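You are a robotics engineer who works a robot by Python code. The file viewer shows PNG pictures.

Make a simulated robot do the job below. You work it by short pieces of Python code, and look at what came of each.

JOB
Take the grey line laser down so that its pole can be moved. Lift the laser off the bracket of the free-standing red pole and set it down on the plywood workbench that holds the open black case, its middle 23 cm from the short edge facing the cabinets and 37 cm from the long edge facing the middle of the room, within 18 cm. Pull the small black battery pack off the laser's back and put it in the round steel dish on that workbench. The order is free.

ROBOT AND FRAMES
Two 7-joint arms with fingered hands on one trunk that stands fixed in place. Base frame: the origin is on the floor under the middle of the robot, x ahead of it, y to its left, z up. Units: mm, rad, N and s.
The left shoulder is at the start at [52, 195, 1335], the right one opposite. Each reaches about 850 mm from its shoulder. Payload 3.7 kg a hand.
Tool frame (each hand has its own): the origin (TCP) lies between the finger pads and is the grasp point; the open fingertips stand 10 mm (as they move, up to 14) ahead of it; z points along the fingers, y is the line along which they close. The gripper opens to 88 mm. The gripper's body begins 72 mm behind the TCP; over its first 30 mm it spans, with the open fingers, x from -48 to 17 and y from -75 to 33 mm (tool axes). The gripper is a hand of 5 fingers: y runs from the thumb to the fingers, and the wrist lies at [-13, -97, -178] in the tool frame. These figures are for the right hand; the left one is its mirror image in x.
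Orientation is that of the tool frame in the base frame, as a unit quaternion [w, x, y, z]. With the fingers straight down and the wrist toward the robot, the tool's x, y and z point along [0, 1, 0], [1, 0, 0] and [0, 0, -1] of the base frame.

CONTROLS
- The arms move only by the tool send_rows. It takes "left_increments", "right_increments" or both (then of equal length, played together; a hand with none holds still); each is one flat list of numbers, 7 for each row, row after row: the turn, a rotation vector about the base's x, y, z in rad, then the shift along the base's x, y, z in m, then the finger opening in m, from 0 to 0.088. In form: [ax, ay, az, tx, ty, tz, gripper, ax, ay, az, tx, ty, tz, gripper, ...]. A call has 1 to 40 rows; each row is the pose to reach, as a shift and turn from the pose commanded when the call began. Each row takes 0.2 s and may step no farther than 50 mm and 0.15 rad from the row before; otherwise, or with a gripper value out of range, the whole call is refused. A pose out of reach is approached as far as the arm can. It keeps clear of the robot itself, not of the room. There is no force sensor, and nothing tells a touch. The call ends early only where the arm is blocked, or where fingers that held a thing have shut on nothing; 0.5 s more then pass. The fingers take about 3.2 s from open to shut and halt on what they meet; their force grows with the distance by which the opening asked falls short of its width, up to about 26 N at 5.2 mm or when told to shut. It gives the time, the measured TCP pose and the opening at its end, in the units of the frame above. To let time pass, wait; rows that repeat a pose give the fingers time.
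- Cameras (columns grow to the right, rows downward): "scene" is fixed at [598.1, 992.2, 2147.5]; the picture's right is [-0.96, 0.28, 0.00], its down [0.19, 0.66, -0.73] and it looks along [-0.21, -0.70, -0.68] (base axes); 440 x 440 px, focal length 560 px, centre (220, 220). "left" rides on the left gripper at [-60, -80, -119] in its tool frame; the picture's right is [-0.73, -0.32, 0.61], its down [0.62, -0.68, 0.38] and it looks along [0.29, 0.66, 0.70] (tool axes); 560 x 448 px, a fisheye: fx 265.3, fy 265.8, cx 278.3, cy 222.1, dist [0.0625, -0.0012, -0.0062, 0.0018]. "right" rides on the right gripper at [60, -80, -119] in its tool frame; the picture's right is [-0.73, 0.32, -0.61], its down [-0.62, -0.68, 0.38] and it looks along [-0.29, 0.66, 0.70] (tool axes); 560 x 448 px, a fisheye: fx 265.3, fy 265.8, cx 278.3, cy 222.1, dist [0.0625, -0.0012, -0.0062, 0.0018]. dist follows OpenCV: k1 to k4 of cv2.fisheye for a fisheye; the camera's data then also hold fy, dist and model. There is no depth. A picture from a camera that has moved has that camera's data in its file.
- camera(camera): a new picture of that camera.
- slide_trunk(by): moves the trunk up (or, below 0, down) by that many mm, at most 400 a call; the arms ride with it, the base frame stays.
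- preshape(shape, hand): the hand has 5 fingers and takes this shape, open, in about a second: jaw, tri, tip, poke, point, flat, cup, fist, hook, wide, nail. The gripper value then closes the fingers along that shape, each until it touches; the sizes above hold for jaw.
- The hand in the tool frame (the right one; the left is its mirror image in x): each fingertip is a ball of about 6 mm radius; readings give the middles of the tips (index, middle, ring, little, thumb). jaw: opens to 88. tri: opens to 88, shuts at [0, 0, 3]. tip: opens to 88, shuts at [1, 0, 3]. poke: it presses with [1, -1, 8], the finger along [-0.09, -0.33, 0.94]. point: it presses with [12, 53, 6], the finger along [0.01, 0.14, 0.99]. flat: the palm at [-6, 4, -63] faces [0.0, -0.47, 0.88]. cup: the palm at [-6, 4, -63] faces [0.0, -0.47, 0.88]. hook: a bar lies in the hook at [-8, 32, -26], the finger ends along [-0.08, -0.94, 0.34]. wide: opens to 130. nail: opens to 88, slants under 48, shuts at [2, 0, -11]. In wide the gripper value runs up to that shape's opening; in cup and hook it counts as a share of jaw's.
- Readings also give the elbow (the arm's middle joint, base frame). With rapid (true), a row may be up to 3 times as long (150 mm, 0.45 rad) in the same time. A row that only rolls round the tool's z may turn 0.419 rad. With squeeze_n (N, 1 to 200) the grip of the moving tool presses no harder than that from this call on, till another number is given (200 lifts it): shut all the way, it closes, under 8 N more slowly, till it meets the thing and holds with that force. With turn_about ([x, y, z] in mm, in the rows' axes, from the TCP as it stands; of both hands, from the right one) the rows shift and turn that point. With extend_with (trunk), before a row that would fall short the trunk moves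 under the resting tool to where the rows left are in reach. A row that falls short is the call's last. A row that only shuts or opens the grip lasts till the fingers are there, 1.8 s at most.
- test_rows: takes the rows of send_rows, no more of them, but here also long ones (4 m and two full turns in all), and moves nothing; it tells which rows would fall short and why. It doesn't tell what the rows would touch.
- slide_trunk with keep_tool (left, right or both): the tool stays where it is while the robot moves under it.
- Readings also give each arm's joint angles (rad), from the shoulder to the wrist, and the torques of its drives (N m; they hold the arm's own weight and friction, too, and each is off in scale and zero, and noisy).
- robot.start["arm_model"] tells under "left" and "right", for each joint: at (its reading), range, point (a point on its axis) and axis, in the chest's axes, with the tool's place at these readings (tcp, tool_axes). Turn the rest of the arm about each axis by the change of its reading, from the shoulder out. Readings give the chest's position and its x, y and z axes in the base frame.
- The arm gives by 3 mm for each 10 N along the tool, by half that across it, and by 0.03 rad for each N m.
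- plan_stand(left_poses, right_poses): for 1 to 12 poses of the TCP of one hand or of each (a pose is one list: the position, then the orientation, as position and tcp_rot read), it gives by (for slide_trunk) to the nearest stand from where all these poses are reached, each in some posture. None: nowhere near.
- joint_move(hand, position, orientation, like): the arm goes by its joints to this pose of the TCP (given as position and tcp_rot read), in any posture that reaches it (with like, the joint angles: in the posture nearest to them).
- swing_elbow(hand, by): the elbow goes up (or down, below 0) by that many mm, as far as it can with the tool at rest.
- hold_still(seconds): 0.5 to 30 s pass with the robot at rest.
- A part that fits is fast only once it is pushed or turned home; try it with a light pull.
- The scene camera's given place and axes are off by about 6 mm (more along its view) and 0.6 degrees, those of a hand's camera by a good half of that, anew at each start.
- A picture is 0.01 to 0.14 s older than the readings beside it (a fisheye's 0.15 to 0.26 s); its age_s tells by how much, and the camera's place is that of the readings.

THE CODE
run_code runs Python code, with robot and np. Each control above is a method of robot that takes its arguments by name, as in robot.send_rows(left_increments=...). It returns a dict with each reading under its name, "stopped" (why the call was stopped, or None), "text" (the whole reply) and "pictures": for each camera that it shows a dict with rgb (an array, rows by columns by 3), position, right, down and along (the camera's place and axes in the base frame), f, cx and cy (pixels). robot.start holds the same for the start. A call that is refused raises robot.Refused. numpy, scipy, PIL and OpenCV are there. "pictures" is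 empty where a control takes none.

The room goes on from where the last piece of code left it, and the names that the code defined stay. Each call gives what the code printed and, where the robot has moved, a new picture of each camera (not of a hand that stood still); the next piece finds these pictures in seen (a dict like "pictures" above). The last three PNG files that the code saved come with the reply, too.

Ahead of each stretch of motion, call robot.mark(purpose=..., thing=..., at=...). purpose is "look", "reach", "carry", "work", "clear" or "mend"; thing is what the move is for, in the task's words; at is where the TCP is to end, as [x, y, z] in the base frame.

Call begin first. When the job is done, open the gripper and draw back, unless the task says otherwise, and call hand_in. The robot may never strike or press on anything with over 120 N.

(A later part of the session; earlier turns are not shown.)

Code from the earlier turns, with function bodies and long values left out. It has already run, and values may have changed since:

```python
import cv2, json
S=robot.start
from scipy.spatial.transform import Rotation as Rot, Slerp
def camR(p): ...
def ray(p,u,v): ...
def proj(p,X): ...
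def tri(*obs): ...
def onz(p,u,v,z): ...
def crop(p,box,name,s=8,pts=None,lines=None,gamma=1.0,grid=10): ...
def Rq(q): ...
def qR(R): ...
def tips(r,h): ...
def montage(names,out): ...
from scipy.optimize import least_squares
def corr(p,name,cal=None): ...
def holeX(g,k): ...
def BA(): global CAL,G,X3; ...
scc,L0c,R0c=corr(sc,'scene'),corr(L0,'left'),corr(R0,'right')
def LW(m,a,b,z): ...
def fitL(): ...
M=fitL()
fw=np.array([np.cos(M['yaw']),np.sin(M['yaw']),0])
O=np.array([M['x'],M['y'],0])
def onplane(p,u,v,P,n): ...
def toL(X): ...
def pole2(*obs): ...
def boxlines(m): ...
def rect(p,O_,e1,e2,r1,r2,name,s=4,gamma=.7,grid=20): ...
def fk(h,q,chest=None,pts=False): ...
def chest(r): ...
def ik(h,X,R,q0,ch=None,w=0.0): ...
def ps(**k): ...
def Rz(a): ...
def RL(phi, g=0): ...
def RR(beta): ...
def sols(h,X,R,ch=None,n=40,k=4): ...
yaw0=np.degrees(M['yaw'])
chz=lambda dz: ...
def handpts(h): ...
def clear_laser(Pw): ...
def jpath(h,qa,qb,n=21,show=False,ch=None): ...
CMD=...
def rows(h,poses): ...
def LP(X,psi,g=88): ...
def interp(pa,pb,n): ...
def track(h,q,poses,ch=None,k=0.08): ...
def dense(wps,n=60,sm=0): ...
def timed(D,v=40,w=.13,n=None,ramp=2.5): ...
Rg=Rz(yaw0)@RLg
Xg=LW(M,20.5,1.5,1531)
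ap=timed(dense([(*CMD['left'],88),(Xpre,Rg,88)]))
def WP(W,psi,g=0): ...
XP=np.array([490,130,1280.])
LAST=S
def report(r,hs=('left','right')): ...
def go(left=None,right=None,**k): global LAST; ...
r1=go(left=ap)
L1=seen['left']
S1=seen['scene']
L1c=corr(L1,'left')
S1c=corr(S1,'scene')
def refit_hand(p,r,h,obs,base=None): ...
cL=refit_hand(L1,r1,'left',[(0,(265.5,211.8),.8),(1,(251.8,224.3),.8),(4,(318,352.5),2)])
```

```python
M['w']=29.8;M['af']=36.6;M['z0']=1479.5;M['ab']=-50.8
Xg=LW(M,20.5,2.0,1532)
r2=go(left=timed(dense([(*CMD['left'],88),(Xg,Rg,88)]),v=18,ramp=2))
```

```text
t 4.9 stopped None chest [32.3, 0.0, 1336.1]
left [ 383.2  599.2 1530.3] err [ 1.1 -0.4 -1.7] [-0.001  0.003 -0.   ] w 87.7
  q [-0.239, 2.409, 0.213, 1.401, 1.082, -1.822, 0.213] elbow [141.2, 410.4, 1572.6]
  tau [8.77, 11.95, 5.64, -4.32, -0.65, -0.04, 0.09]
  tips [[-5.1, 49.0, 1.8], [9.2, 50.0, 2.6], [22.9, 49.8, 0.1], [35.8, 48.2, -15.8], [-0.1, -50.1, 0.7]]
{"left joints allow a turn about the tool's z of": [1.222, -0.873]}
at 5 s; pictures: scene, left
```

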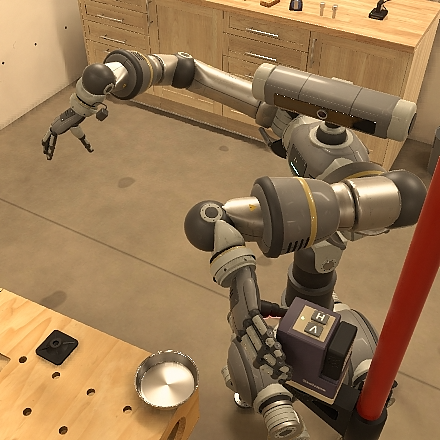

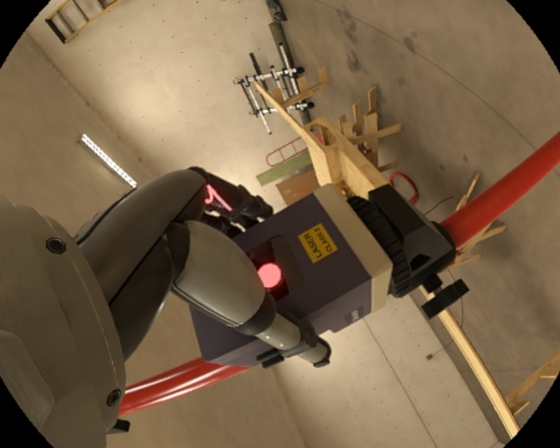

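```python
L2=seen['left'];S2=seen['scene'];L2c=corr(L2,'left',{'left':cL});S2c=corr(S2,'scene')
crop(L2c,(220,170,480,410),'a.png',5,gamma=.65,lines=boxlines(M),pts=np.r_[tips(r2,'left'),[LW(M,0,-30,1560)]])
crop(S2c,(220,260,400,440),'b.png',6,gamma=.65,pts=tips(r2,'left'),lines=boxlines(M))
```

```text
at 5 s; pictures: a.png, b.png
```

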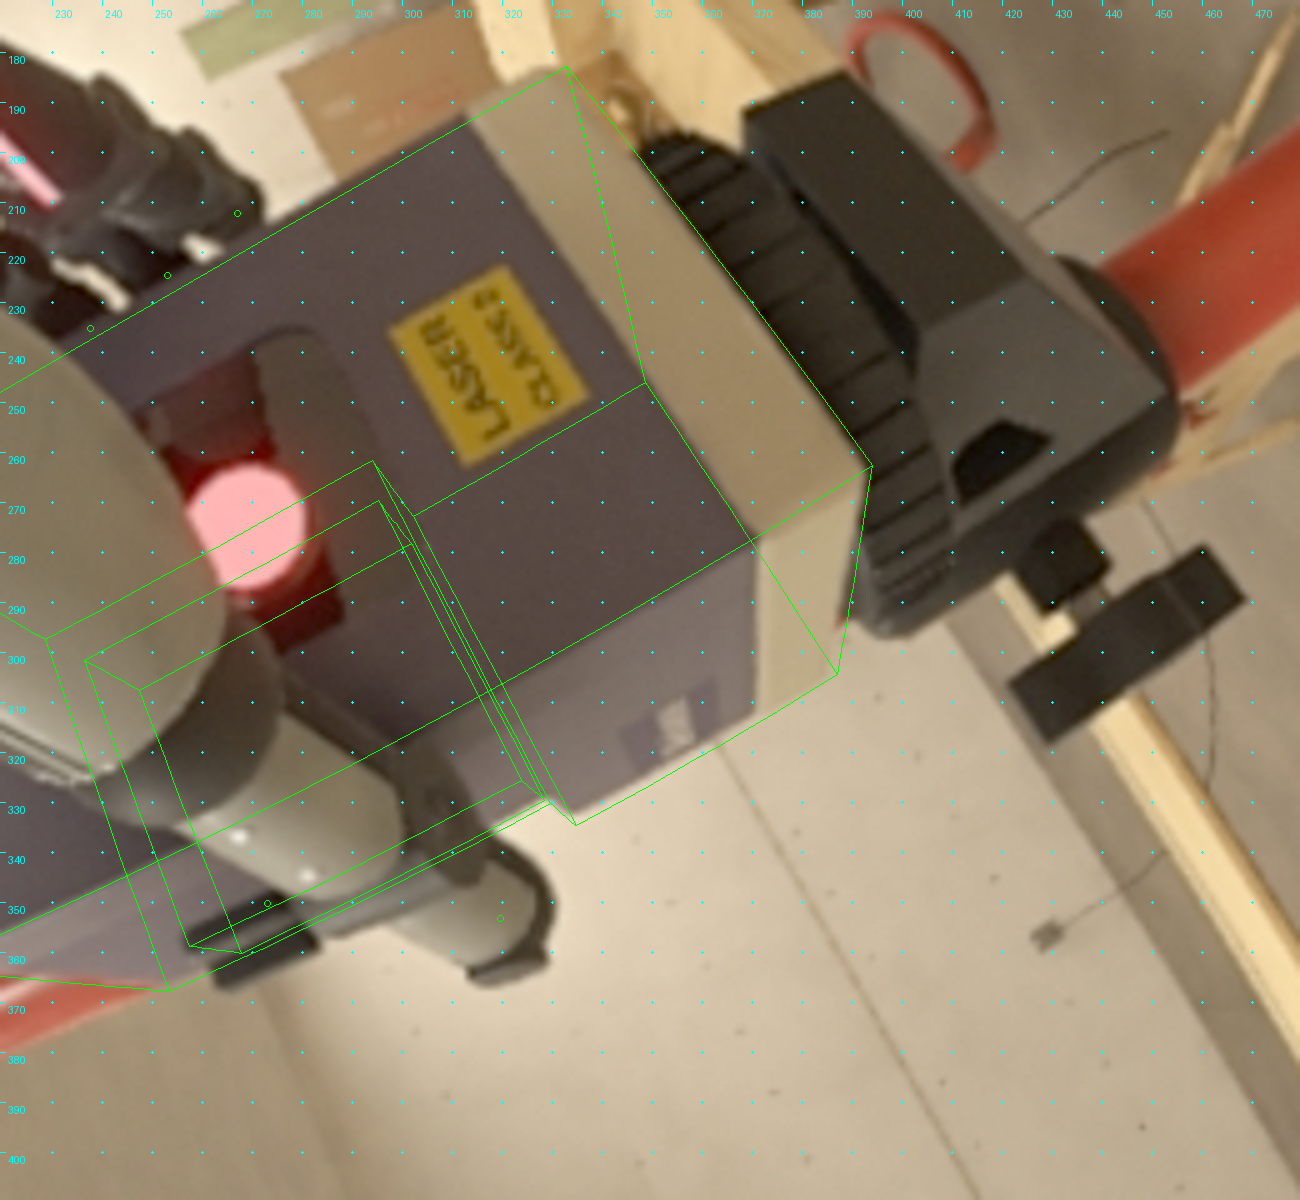

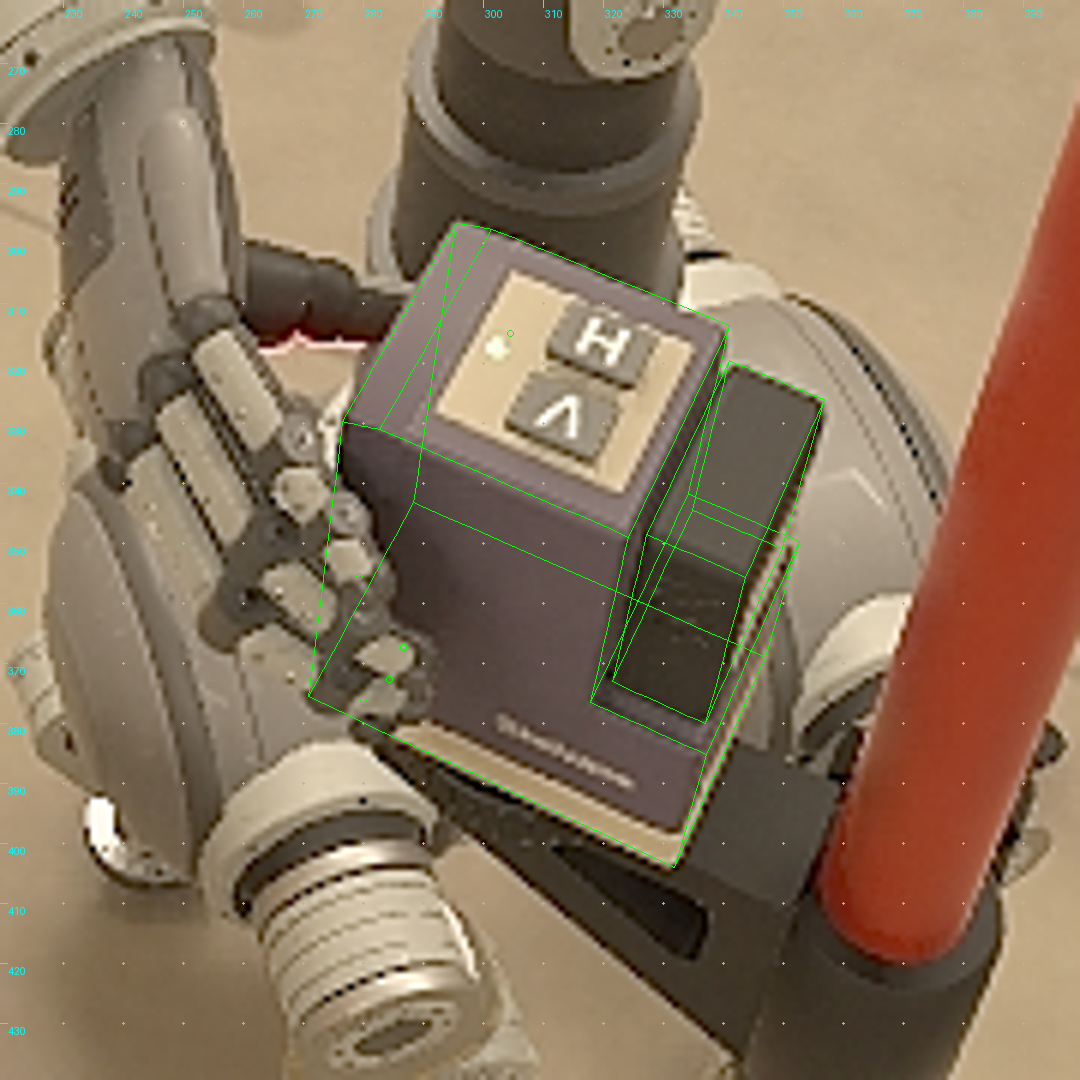

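```python
r3=go(left=[(Xg,Rg,0)])
```

```text
t 7.2 stopped None chest [32.5, -0.1, 1336.1]
left [ 384.   599.8 1531.5] err [ 1.9  0.2 -0.5] [-0.006  0.006 -0.002] w 61.9
  q [-0.241, 2.409, 0.216, 1.398, 1.086, -1.822, 0.209] elbow [141.2, 410.4, 1572.6]
  tau [9.34, 11.74, 5.08, -4.48, -1.01, -0.04, 0.17]
  tips [[-4.8, 30.7, 2.5], [9.9, 32.3, 3.0], [22.5, 30.7, -0.1], [35.7, 29.8, -10.3], [-0.8, -38.4, 3.2]]
{"left joints allow a turn about the tool's z of": [1.222, -0.873]}
at 7 s; pictures: scene, left
```

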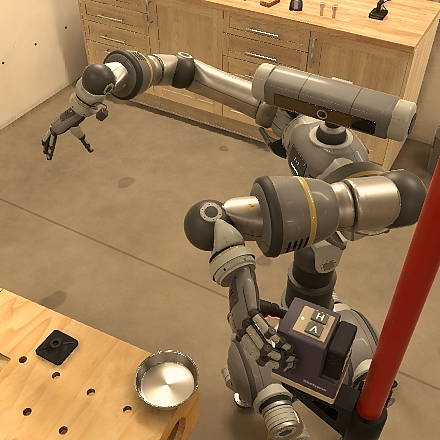

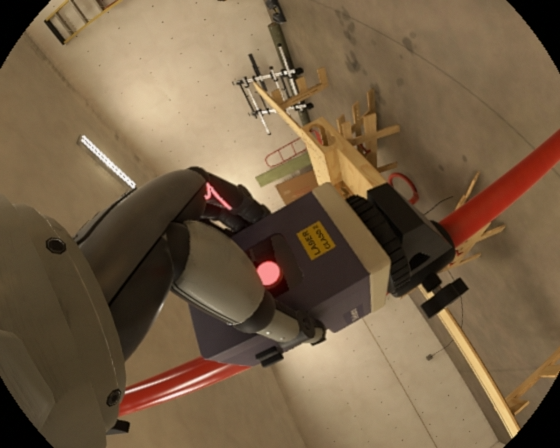

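```python
L3=seen['left'];S3=seen['scene'];L3c=corr(L3,'left',{'left':cL});S3c=corr(S3,'scene')
print([toL(t) for t in tips(r3,'left')])
crop(L3c,(190,150,480,410),'a.png',5,gamma=.65,lines=boxlines(M),pts=np.r_[tips(r3,'left'),[LW(M,0,-30,1560)]])
crop(S3c,(220,260,400,440),'b.png',6,gamma=.65,pts=tips(r3,'left'),lines=boxlines(M))
```

```text
[array([  18.4,   33.8, 1525.1]), array([  13.2,   35.5, 1538.9]), array([  12.4,   34.2, 1551.8]), array([  18.1,   34.4, 1567.6]), array([  22.1,  -35.1, 1531.1])]
at 7 s; pictures: a.png, b.png
```

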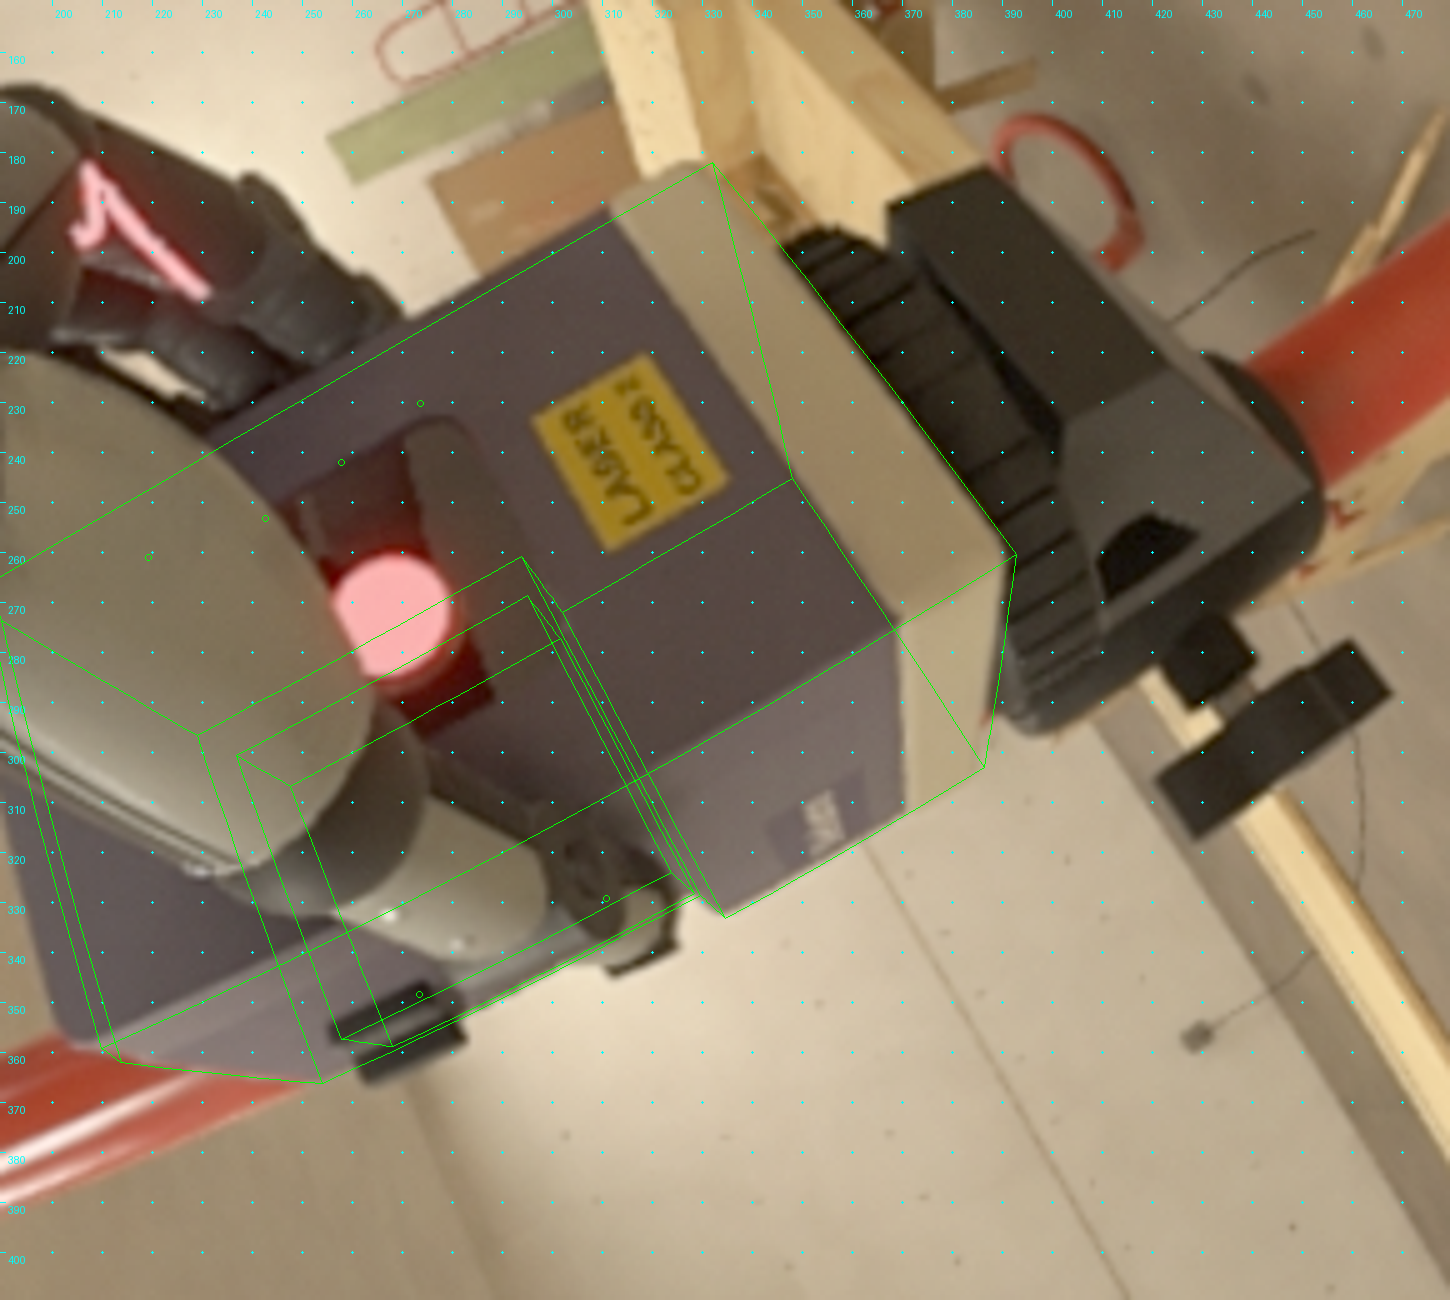

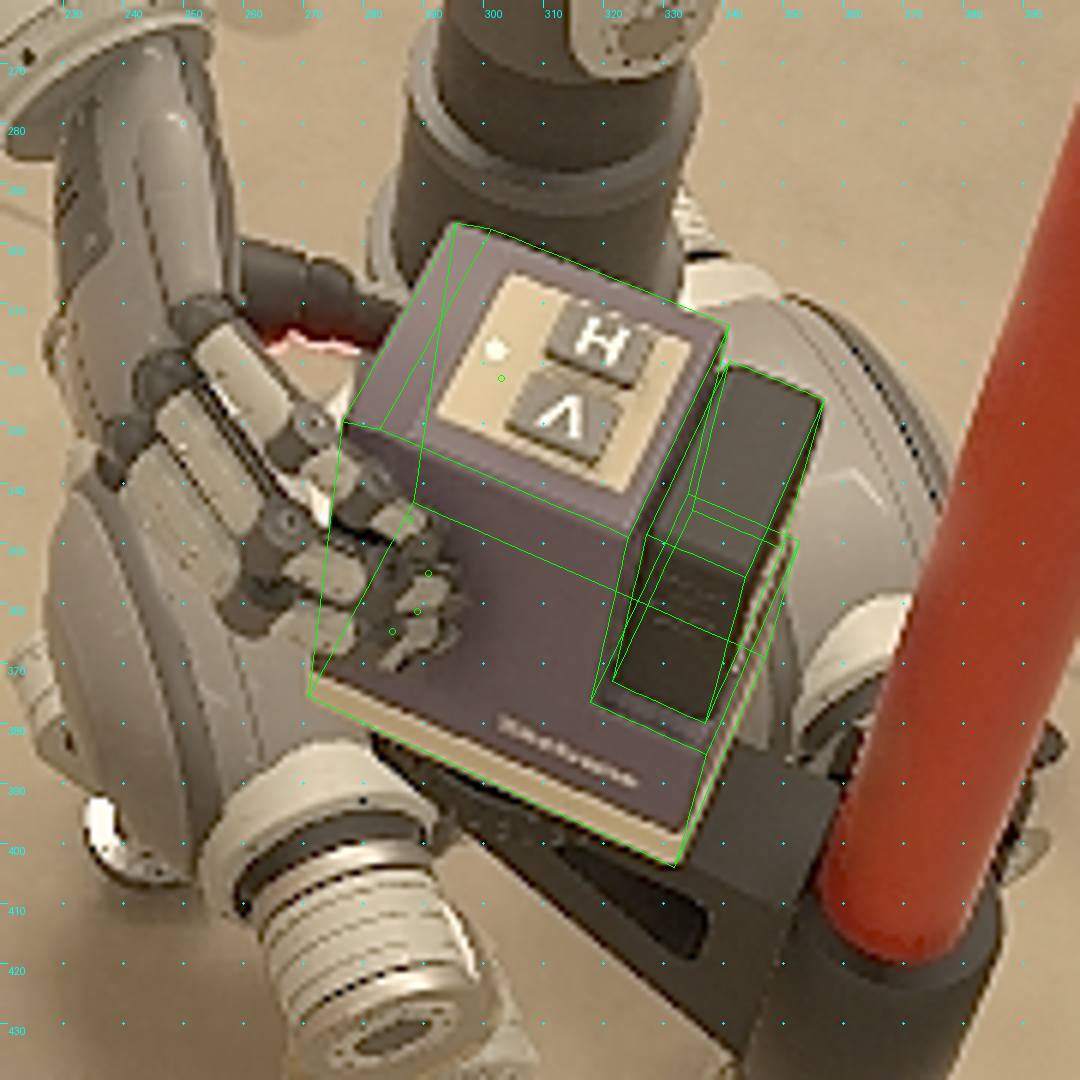

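```python
robot.mark(purpose='carry',thing='grey line laser',at=XP.tolist())
r4=go(left=[(Xg+[0,0,dz],Rg,0) for dz in [2,6,11,16,20]])
```

```text
t 8.6 stopped None chest [32.5, 0.4, 1336.1]
left [ 384.2  600.7 1551.6] err [ 2.1  1.1 -0.4] [-0.005  0.    -0.001] w 61.3
  q [-0.244, 2.433, 0.229, 1.337, 1.093, -1.81, 0.159] elbow [143.6, 403.3, 1577.5]
  tau [10.55, 14.0, 6.06, -4.61, -1.7, 0.01, -0.11]
  tips [[-5.5, 30.7, 2.8], [9.1, 31.8, 3.6], [22.5, 30.7, -0.1], [36.4, 28.8, -10.9], [-2.0, -38.8, 3.6]]
{"left joints allow a turn about the tool's z of": [1.222, -0.873]}
at 9 s; pictures: scene, left
```

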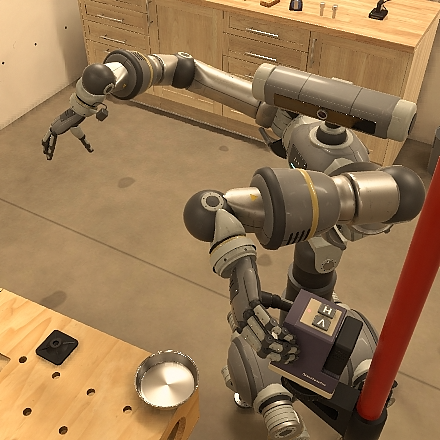

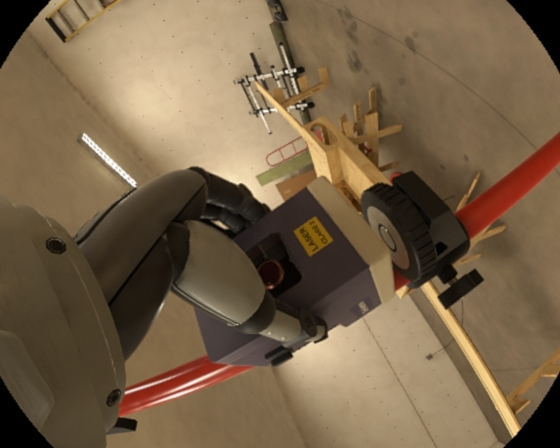

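```python
L4=seen['left'];S4=seen['scene'];L4c=corr(L4,'left',{'left':cL});S4c=corr(S4,'scene')
# laser frame: origin under the panel centre at the laser's bottom
T0=(np.array([M['x'],M['y'],M['z0']]),Rz(yaw0))
BL=[((a-T0[0])@T0[1],(b-T0[0])@T0[1]) for a,b in boxlines(M)]
def lines(T): return [(T[0]+T[1]@a,T[0]+T[1]@b) for a,b in BL]
def pose(r,h): return np.array(r[h+'_position']),Rq(r[h+'_tcp_rot'])
def mul(A,B): return (A[0]+A[1]@B[0],A[1]@B[1])
def inv(A): return (-A[1].T@A[0],A[1].T)
TH=mul(inv(pose(r3,'left')),T0)
T4=mul(pose(r4,'left'),TH)
crop(L4c,(190,150,480,410),'a.png',5,gamma=.65,lines=lines(T4))
crop(S4c,(220,260,400,440),'b.png',6,gamma=.8,lines=lines(T4))
crop(L3c,(235,320,315,385),'t1.jpg',10,gamma=.6);crop(L4c,(235,320,315,385),'t2.jpg',10,gamma=.6);montage(['t1.jpg','t2.jpg'],'c.png')
```

```text
at 9 s; pictures: a.png, b.png, c.png
```

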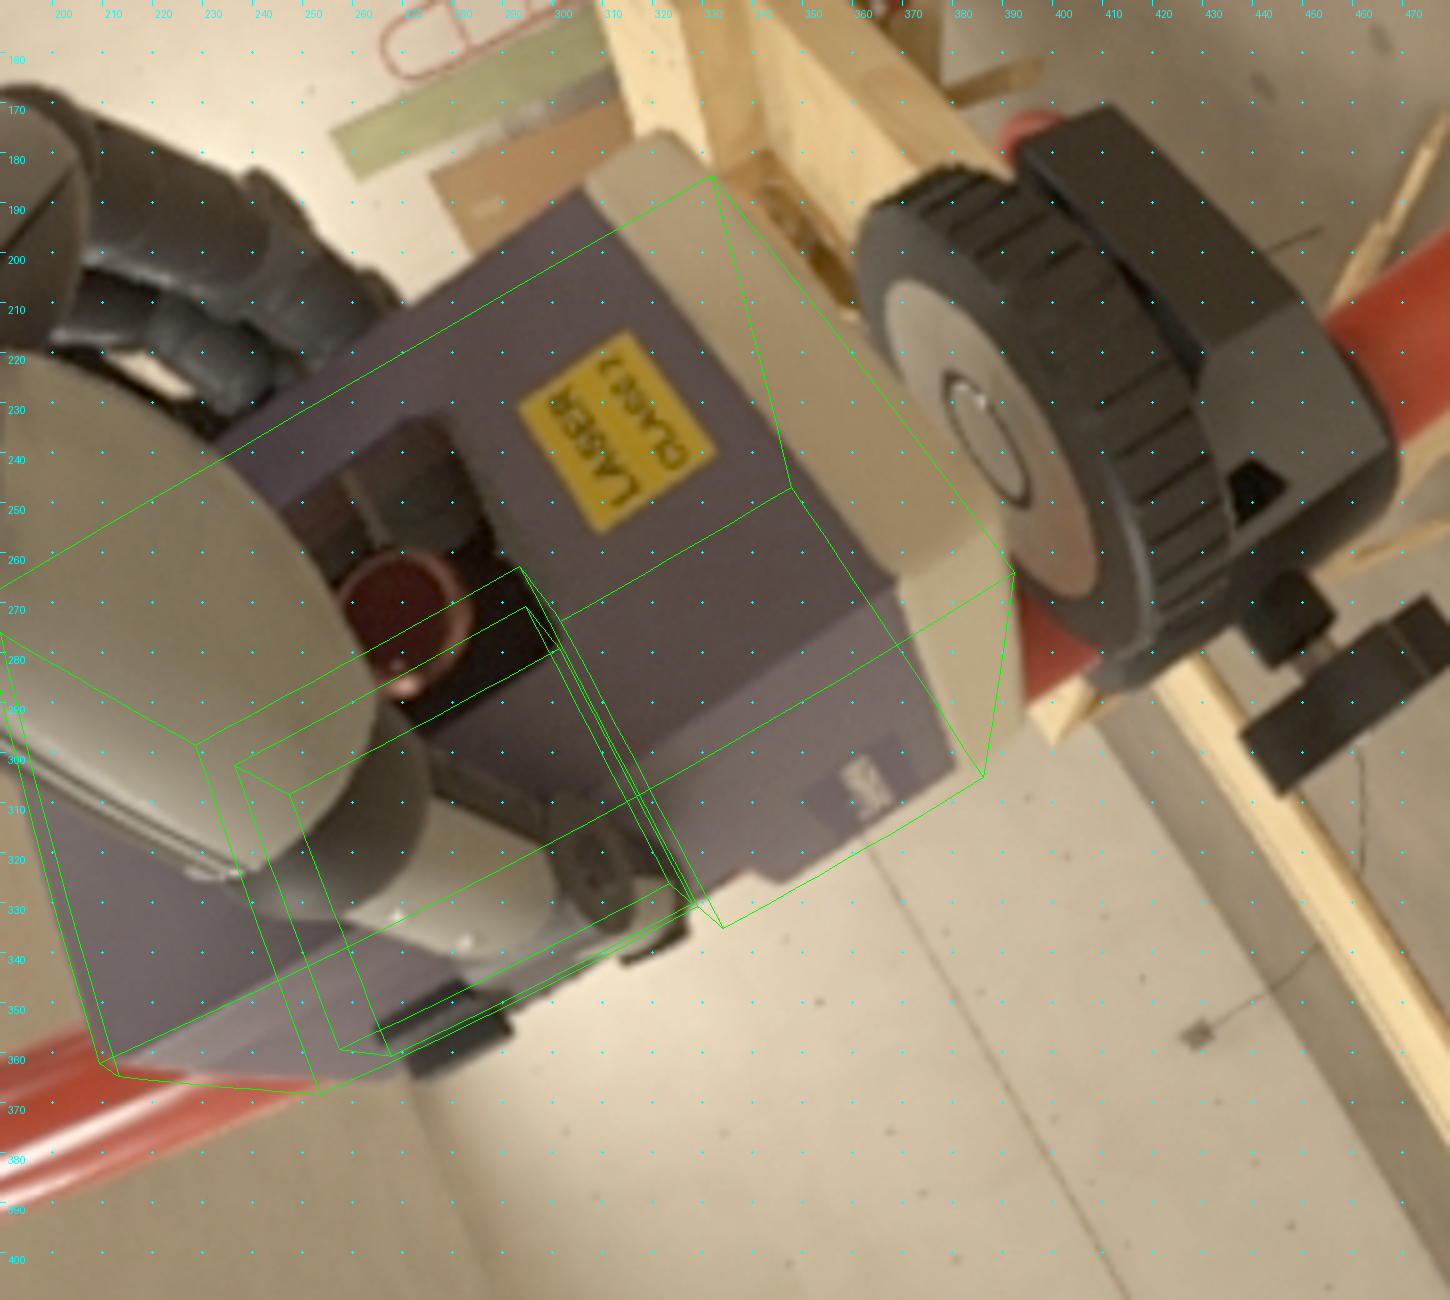

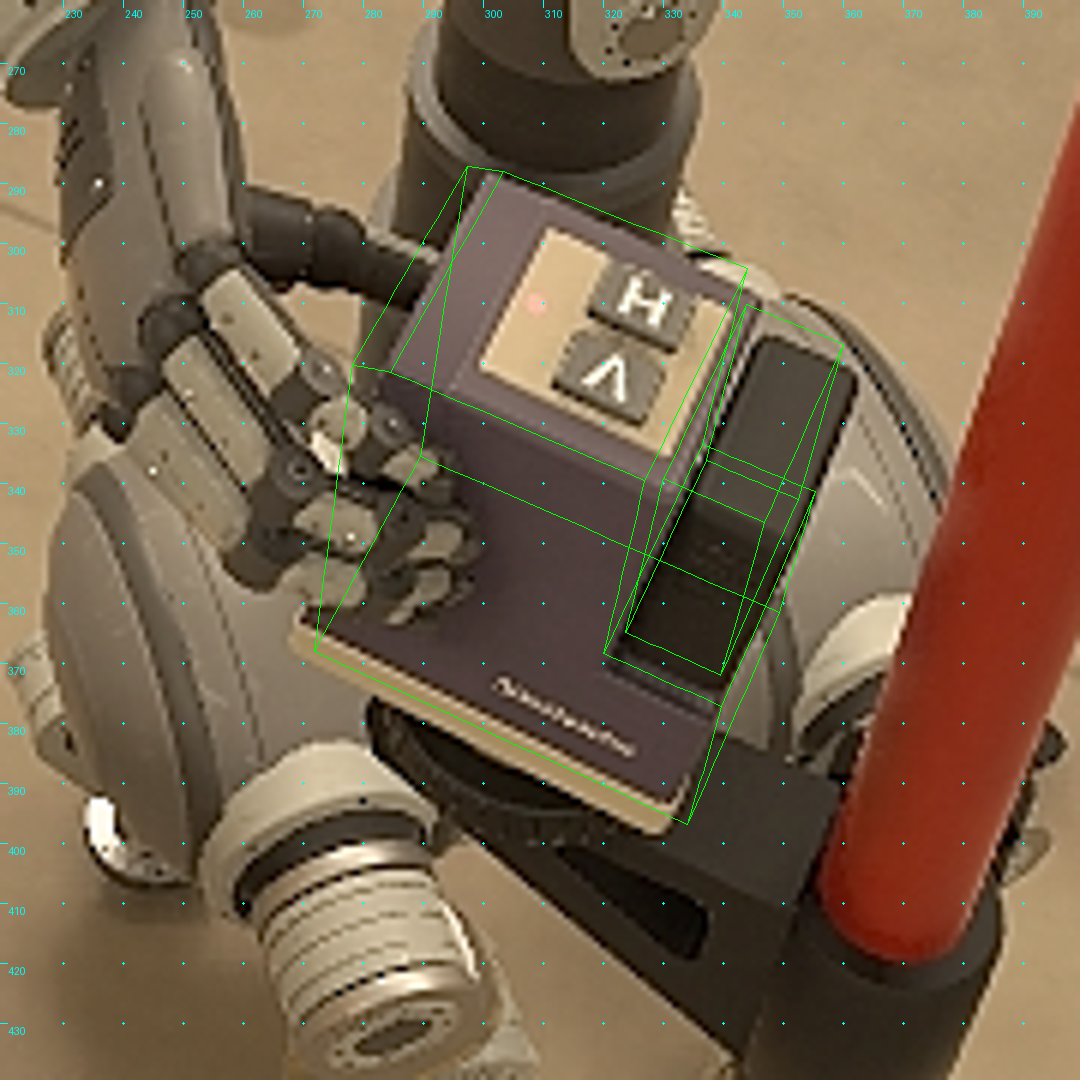

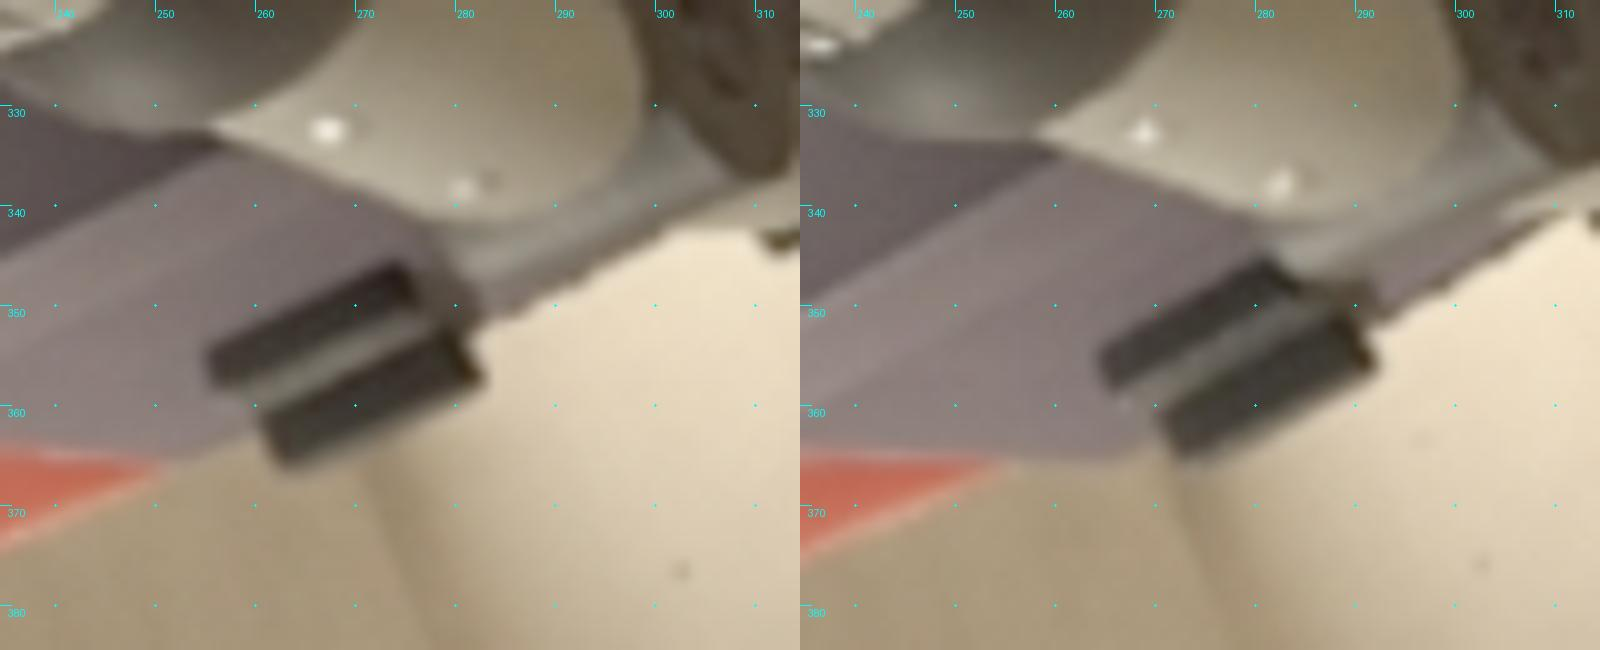

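```python
c=robot.camera(camera='left');print(c['text']); L4b=c['pictures']['left']
def label(p):
    a=p['rgb'].astype(np.float32); a=cv2.resize(a,None,fx=4,fy=4,interpolation=cv2.INTER_CUBIC)
    m=(((a[...,1]-a[...,2])/(a[...,1]+8)>.52)&(a[...,1]>35)&(a[...,1]>.6*a[...,0])).astype(np.uint8)
    m[:,:4*270]=0;m[:,4*360:]=0;m[:4*190]=0;m[4*290:]=0
    cs=cv2.findContours(m,cv2.RETR_EXTERNAL,cv2.CHAIN_APPROX_NONE)[0];c=max(cs,key=cv2.contourArea)
    ap_=cv2.approxPolyDP(c,14,True)[:,0].astype(float);c=c[:,0].astype(float);Ls=[]
    assert len(ap_)==4,ap_
    for i in range(4):
        a_,b_=ap_[i],ap_[(i+1)%4];d=(b_-a_);l=np.linalg.norm(d);d/=l;n=np.array([-d[1],d[0]]);t=(c-a_)@d/l
        P=c[(t>.15)&(t<.85)&(abs((c-a_)@n)<10)];mu=P.mean(0);n=np.linalg.svd(P-mu)[2][1];Ls.append((n,n@mu))
    Q=np.array([np.linalg.solve([Ls[i-1][0],Ls[i][0]],[Ls[i-1][1],Ls[i][1]]) for i in range(4)]);Q=(Q+.5)/4-.5
    return np.array([Q[Q[:,0].argmin()],Q[Q[:,1].argmin()],Q[Q[:,0].argmax()],Q[Q[:,1].argmax()]])
for p in (L2,L3,L4,L4b): print(label(p).round(1).ravel())
def inL(X,T=T0): return (np.array(X)-T[0])@T[1]
LAB=np.array([inL(onplane(L2c,*uv,O+fw*M['af'],fw)) for uv in label(L2)]);print(LAB.round(1))
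FP={ 'bfr':inL(onplane(L2c,371,277,O+fw*M['af'],fw)),'bfl':inL(onplane(L2c,312,192.3,O+fw*M['af'],fw)),'bbr':inL(onplane(L2c,370.7,311.3,O+fw*M['ab'],fw)),'ledge':inL(onplane(L2c,334,332.5,O+fw*M['ab'],fw)),'tbr':inL(onplane(L2c,253,366.7,O+fw*M['an'],fw))}
for k in ['led','fH','fV','bV','bH','H','V']: FP[k]=inL(X3[k])
print({k:v.round(1) for k,v in FP.items()})
def fitT(T,obs):
    def mk(x): return (T[0]+x[:3],Rot.from_rotvec(x[3:]).as_matrix()@T[1])
    def f(x):
        t=mk(x); return np.concatenate([(proj(p,t[0]+t[1]@P)[0]-uv)/s for p,P,uv,s in obs])
    o=least_squares(f,np.zeros(6),x_scale=[1,1,1,.01,.01,.01]); t=mk(o.x)
    print('rms',np.sqrt(np.mean(o.fun**2)).round(2),'pos',t[0].round(1),'ypr',Rot.from_matrix(t[1]).as_euler('ZYX',degrees=True).round(1)); return t
ob=[(L4c,P,uv,.5) for P,uv in zip(LAB,label(L4))]+[(L4c,FP[k],uv,.7) for k,uv in dict(bfr=(369,265.7),bfl=(305.7,186),bbr=(380.7,303),ledge=(345.5,326.5),tbr=(267,366)).items()]
T4=fitT(T4,ob)
T4b=fitT(T4,ob+[(S4c,FP[k],uv,.7) for k,uv in dict(led=(308.7,310),fH=(311,297),fV=(299,321),bV=(330.7,335.7),bH=(341.5,311),H=(327,309.7),V=(320.7,322.5)).items()])
TH4=mul(inv(pose(r4,'left')),T4)
print([inL(t,T4).round(1) for t in tips(r4,'left')])
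```

```text
taken
[297.  235.7 320.4 222.4 337.6 248.7 312.7 263.2]
[295.5 233.5 319.1 220.1 335.8 245.8 310.9 260.1]
[292.8 231.  314.8 215.4 332.9 239.7 309.2 256.6]
[292.7 231.  314.9 215.3 332.9 239.7 309.4 256.6]
[[36.6 10.5 33.8]
 [36.6 10.3 19.2]
 [36.6 -8.3 19.1]
 [36.6 -8.4 33.7]]
{'bfr': array([ 36.6, -29.9,  13. ]), 'bfl': array([36.6, 31.3, 13.5]), 'bbr': array([-50.8, -27.8,  13.4]), 'ledge': array([-50.8, -28. ,  45.9]), 'tbr': array([-25.2, -29. , 106.6]), 'led': array([ 15.7,   0.1, 107.9]), 'fH': array([ 20.5, -21.5, 107. ]), 'fV': array([ 20.6,  21.2, 107.7]), 'bV': array([-20.3,  21.8, 107.9]), 'bH': array([-20.8, -20.3, 107.3]), 'H': array([ -3.9,  -9.9, 110.7]), 'V': array([ -3.3,  11.7, 110.6])}
rms 0.7 pos [ 373.8  610.4 1495.4] ypr [-42.5  -6.1   2.6]
rms 0.87 pos [ 373.2  611.9 1495.4] ypr [-42.2  -6.2   2.8]
[array([17. , 32.4, 46.1]), array([13.1, 34.4, 60.1]), array([14. , 34.3, 74.1]), array([21.7, 33.9, 90. ]), array([ 19. , -36.6,  54.4])]
at 9 s; pictures: none, as the robot has not moved
```

```python
r5=robot.hold_still(seconds=1.5);report(r5,['left'])
L5=robot.camera(camera='left')['pictures']['left'];print(label(L5).round(1).ravel(),(label(L5)-label(L4)).mean(0))
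```

```text
t 10.1 stopped None chest [32.7, 0.6, 1336.1]
left [ 384.5  600.7 1551.5] err [ 2.4  1.1 -0.5] [-0.003  0.001  0.001] w 61.4
  q [-0.244, 2.433, 0.229, 1.339, 1.093, -1.81, 0.161] elbow [143.6, 403.3, 1577.5]
  tau [11.16, 13.58, 5.89, -4.75, -1.71, -0.05, -0.12]
  tips [[-5.5, 30.7, 2.8], [8.2, 31.1, 3.7], [22.5, 30.7, -0.1], [35.3, 30.4, -9.8], [0.2, -39.0, 3.0]]
[292.4 232.7 314.8 217.8 332.2 243.4 307.5 259.4] [-0.69674343  2.63885474]
at 10 s; pictures: scene
```

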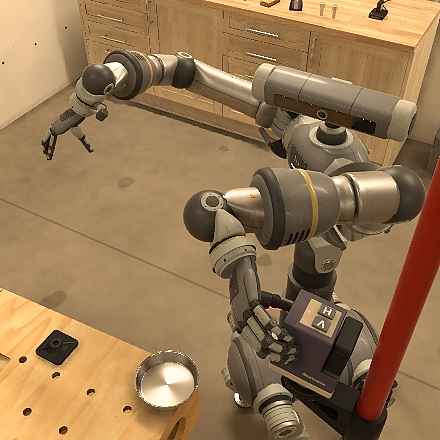

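```python
S5=seen['scene'];L5c=corr(L5,'left',{'left':cL});S5c=corr(S5,'scene')
crop(L5c,(190,150,480,410),'a.png',5,gamma=.65,lines=lines(T4))
crop(S5c,(220,260,400,440),'b.png',6,gamma=.8,lines=lines(T4b))
```

```text
at 10 s; pictures: a.png, b.png
```

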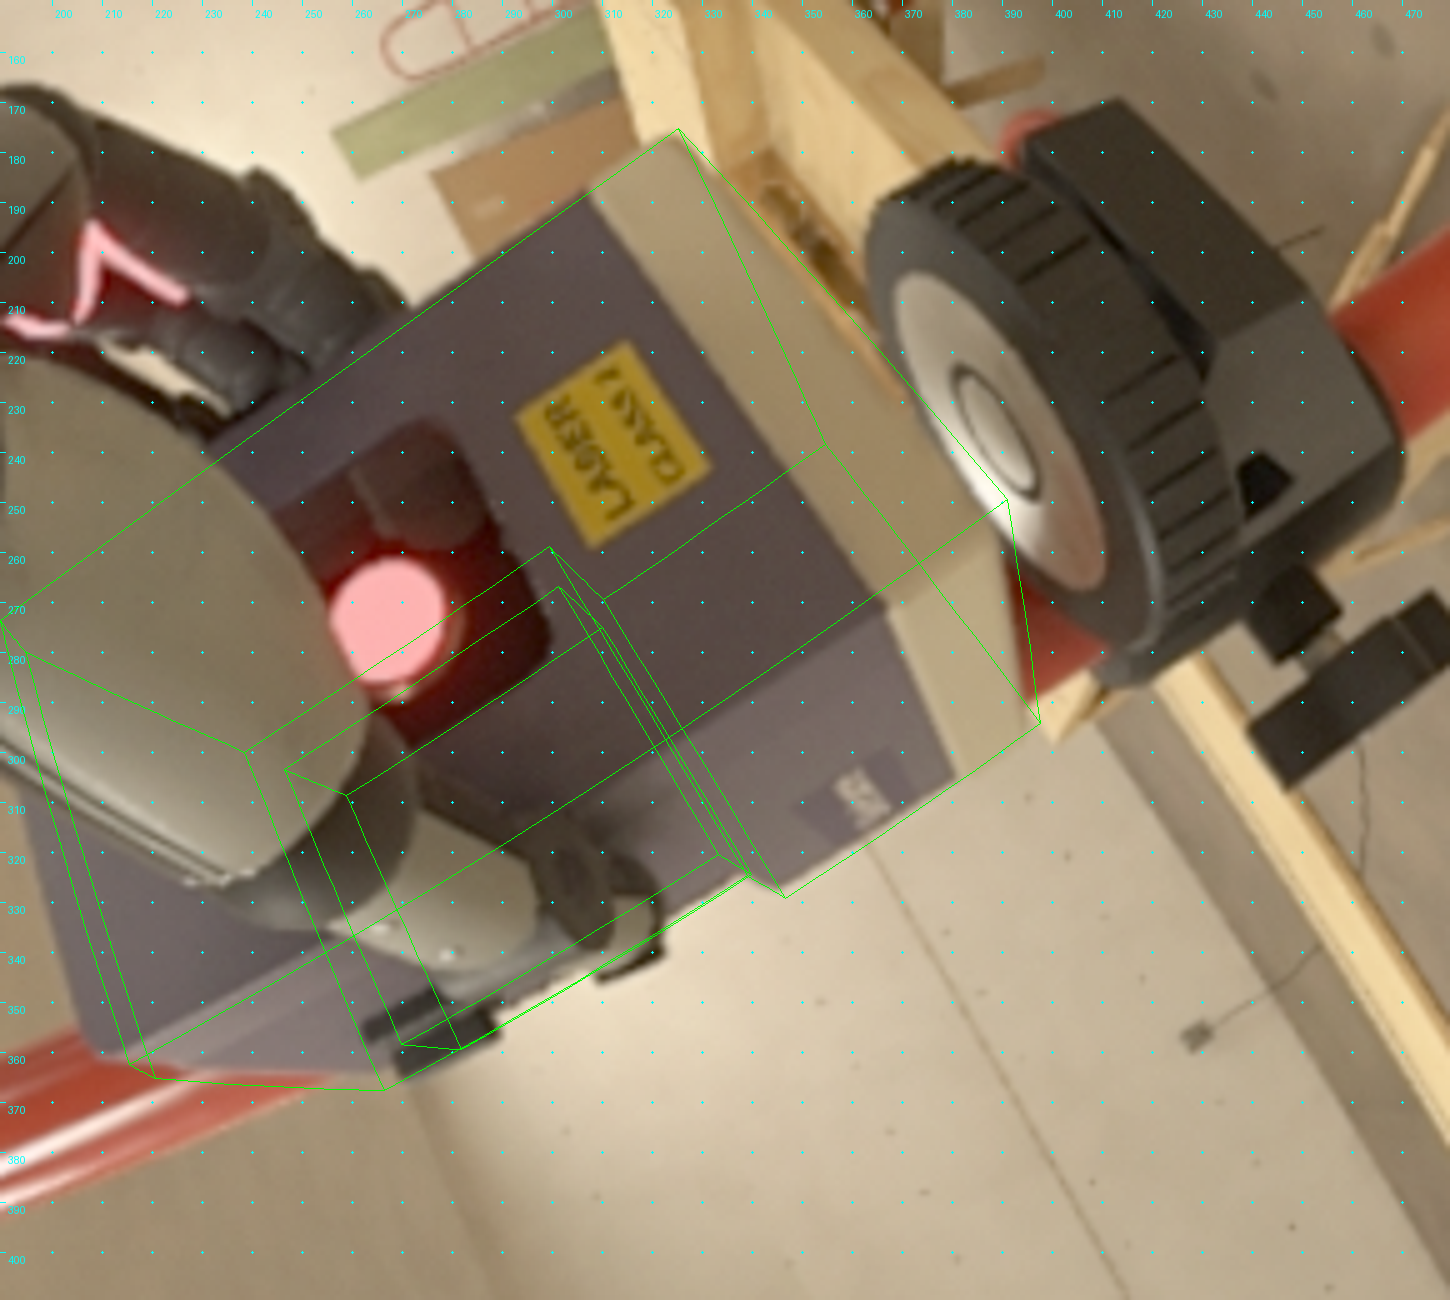

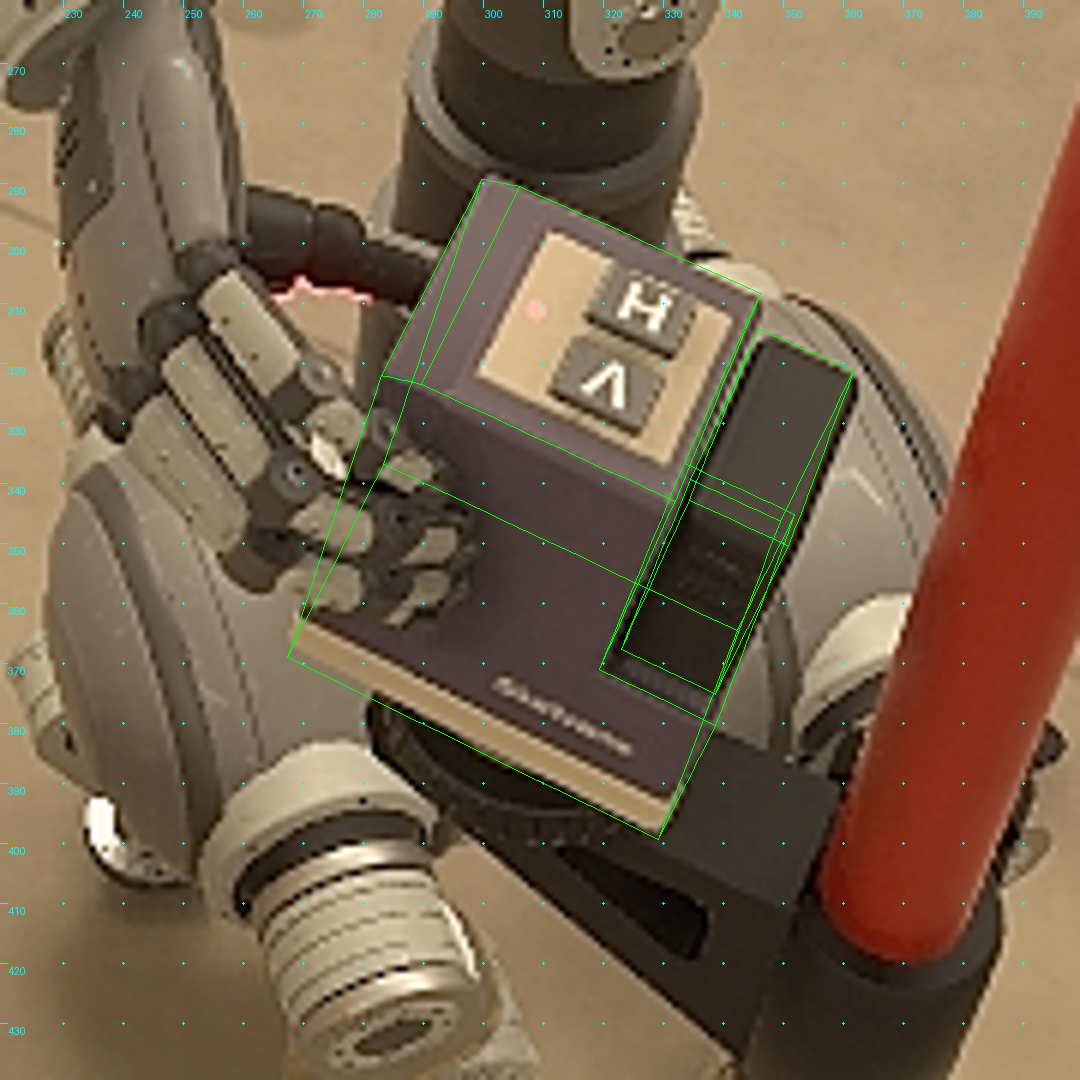

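```python
ob=[(L5c,P,uv,.5) for P,uv in zip(LAB,label(L5))]+[(L5c,FP[k],uv,.7) for k,uv in dict(bfr=(367,270.5),bfl=(306.5,187.3),bbr=(380.5,305),ledge=(345,327.5),tbr=(266,365)).items()]
T5=fitT(T4,ob+[(S5c,FP[k],uv,.7) for k,uv in dict(led=(308.7,311),fH=(311,297.7),fV=(298.7,322),bV=(330.3,337),bH=(341.5,312),H=(326.7,311),V=(320.2,323.5)).items()])
TH5=mul(inv(pose(r5,'left')),T5)
print([inL(t,T5).round(1) for t in tips(r5,'left')])
def trypath(D,tail):
    P=timed(D,v=40,w=.135)
    Pt=P if len(P)+len(tail)<=40 else P[::-1][::2][::-1]
    r=robot.test_rows(left_increments=rows('left',Pt+tail)); return P,r['text'].split('\n')[0][:160]
X0=CMD['left'][0]
XP=np.array([490,130,1270.]);PSI=-232
tail=[LP([815,185,1060],-155),LP([815,185,1008],-155)]
cands={}
for w1 in [[380,365,1540],[350,365,1520],[330,360,1510]]:
  for w2 in [[350,380,1390],[335,385,1390],[320,385,1390]]:
    D=dense([(X0,Rg,0),(X0+60*fw+[0,0,22],Rg,0),WP(w1,-105),WP(w2,-170),LP(XP,PSI,0)],sm=25)
    P,t=trypath(D,tail); cands[(w1[0],w2[0])]=P; print(w1,w2,len(P),t)
```

```text
rms 0.77 pos [ 372.6  610.  1495.8] ypr [-42.4  -6.9   1. ]
[array([18.4, 32.4, 46.2]), array([14.8, 33.1, 59.5]), array([15.8, 33.4, 74.2]), array([22.8, 34.1, 88.7]), array([ 20.6, -37. ,  54.7])]
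[380, 365, 1540] [350, 380, 1390] 28 left hand would fall short: row 26, 29, 30 (row 26: joint 1, 2 at its end (1 is at the shoulder); short by 20.0 mm and 4.451 rad; another posture of the arm rea
[380, 365, 1540] [335, 385, 1390] 28 left hand would fall short: row 26, 29 (row 26: the arm would meet the robot's body; short by 14.0 mm and 3.368 rad; another posture of the arm reaches the last
[380, 365, 1540] [320, 385, 1390] 28 left hand would fall short: row 26, 27, 28, 29 (row 26: joint 4 at its end (1 is at the shoulder); short by 21.0 mm and 5.236 rad; another posture of the arm re
[350, 365, 1520] [350, 380, 1390] 28 left hand would fall short: row 26, 29 (row 26: the arm would meet the robot's body; short by 14.0 mm and 3.368 rad; another posture of the arm reaches the last
[350, 365, 1520] [335, 385, 1390] 28 left hand would fall short: row 26, 29 (row 26: the arm would meet the robot's body; short by 14.0 mm and 3.368 rad; another posture of the arm reaches the last
[350, 365, 1520] [320, 385, 1390] 28 left hand would fall short: row 26, 27, 28, 29 (row 26: joint 4 at its end (1 is at the shoulder); short by 21.0 mm and 5.236 rad; another posture of the arm re
[330, 360, 1510] [350, 380, 1390] 28 left hand would fall short: row 26, 29 (row 26: the arm would meet the robot's body; short by 13.0 mm and 3.368 rad; another posture of the arm reaches the last
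[330, 360, 1510] [335, 385, 1390] 28 left hand would fall short: row 26, 29 (row 26: the arm would meet the robot's body; short by 14.0 mm and 3.368 rad; another posture of the arm reaches the last
[330, 360, 1510] [320, 385, 1390] 28 left hand would fall short: row 26, 29, 30 (row 26: joint 4 at its end (1 is at the shoulder); short by 21.0 mm and 5.236 rad; another posture of the arm reache
at 10 s; pictures: scene
```

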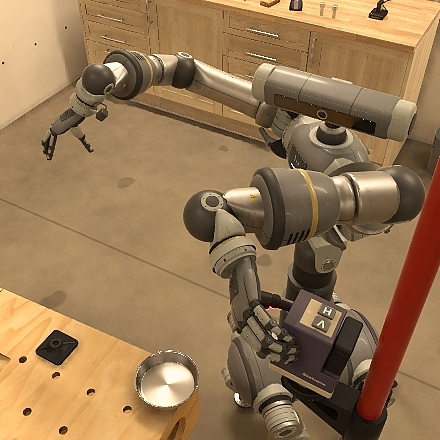

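```python
def rows(h,poses):
    X0,R0_=CMD[h]; out=[];pv=np.zeros(3)
    for X,R,g in poses:
        v=Rot.from_matrix(R@R0_.T).as_rotvec();n=np.linalg.norm(v)
        if n>1e-6:
            v2=v*(n-2*np.pi)/n
            if np.linalg.norm(v2-pv)<np.linalg.norm(v-pv): v=v2
        pv=v
        out+=list(v)+list((np.array(X)-X0)/1000)+[g/1000]
    return [float(v) for v in out]
RLg=TH5[1].T
tail=[LP([650,160,1180],-195),LP([815,185,1060],-158),LP([815,185,1008],-158)]
cands={}
for w1 in [[400,365,1540],[380,365,1530],[350,365,1510],[330,360,1500]]:
  for w2 in [[370,375,1380],[350,380,1380],[335,385,1380]]:
    D=dense([(X0,Rg,0),LP(X0+60*fw+[0,0,22],yaw0,0),WP(w1,-105),WP(w2,-170),LP(XP,PSI,0)],sm=25)
    P,t=trypath(D,tail); cands[(w1[0],w2[0])]=P; print(w1,w2,len(P),t)
```

```text
[400, 365, 1540] [370, 375, 1380] 28 left hand would fall short: row 30, 31 (row 30: joint 1, 2 at its end (1 is at the shoulder); short by 160.0 mm and 0.489 rad; another posture of the arm reache
[400, 365, 1540] [350, 380, 1380] 28 left hand would fall short: row 30, 31 (row 30: joint 1, 2 at its end (1 is at the shoulder); short by 160.0 mm and 0.489 rad; another posture of the arm reache
[400, 365, 1540] [335, 385, 1380] 28 every row is in reach
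[380, 365, 1530] [370, 375, 1380] 28 left hand would fall short: row 30, 31 (row 30: joint 1, 2 at its end (1 is at the shoulder); short by 160.0 mm and 0.489 rad; another posture of the arm reache
[380, 365, 1530] [350, 380, 1380] 28 left hand would fall short: row 30, 31 (row 30: joint 1, 2 at its end (1 is at the shoulder); short by 160.0 mm and 0.489 rad; another posture of the arm reache
[380, 365, 1530] [335, 385, 1380] 28 every row is in reach
[350, 365, 1510] [370, 375, 1380] 28 left hand would fall short: row 30, 31 (row 30: joint 1, 2 at its end (1 is at the shoulder); short by 160.0 mm and 0.489 rad; another posture of the arm reache
[350, 365, 1510] [350, 380, 1380] 28 left hand would fall short: row 30, 31 (row 30: joint 1, 2 at its end (1 is at the shoulder); short by 160.0 mm and 0.489 rad; another posture of the arm reache
[350, 365, 1510] [335, 385, 1380] 28 left hand would fall short: row 30, 31 (row 30: joint 1, 2 at its end (1 is at the shoulder); short by 160.0 mm and 0.489 rad; another posture of the arm reache
[330, 360, 1500] [370, 375, 1380] 28 left hand would fall short: row 30, 31 (row 30: joint 1, 2 at its end (1 is at the shoulder); short by 160.0 mm and 0.489 rad; another posture of the arm reache
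[330, 360, 1500] [350, 380, 1380] 28 left hand would fall short: row 30, 31 (row 30: joint 1, 2 at its end (1 is at the shoulder); short by 160.0 mm and 0.489 rad; another posture of the arm reache
[330, 360, 1500] [335, 385, 1380] 28 left hand would fall short: row 30, 31 (row 30: joint 1, 2 at its end (1 is at the shoulder); short by 160.0 mm and 0.489 rad; another posture of the arm reache
at 10 s; pictures: scene
```

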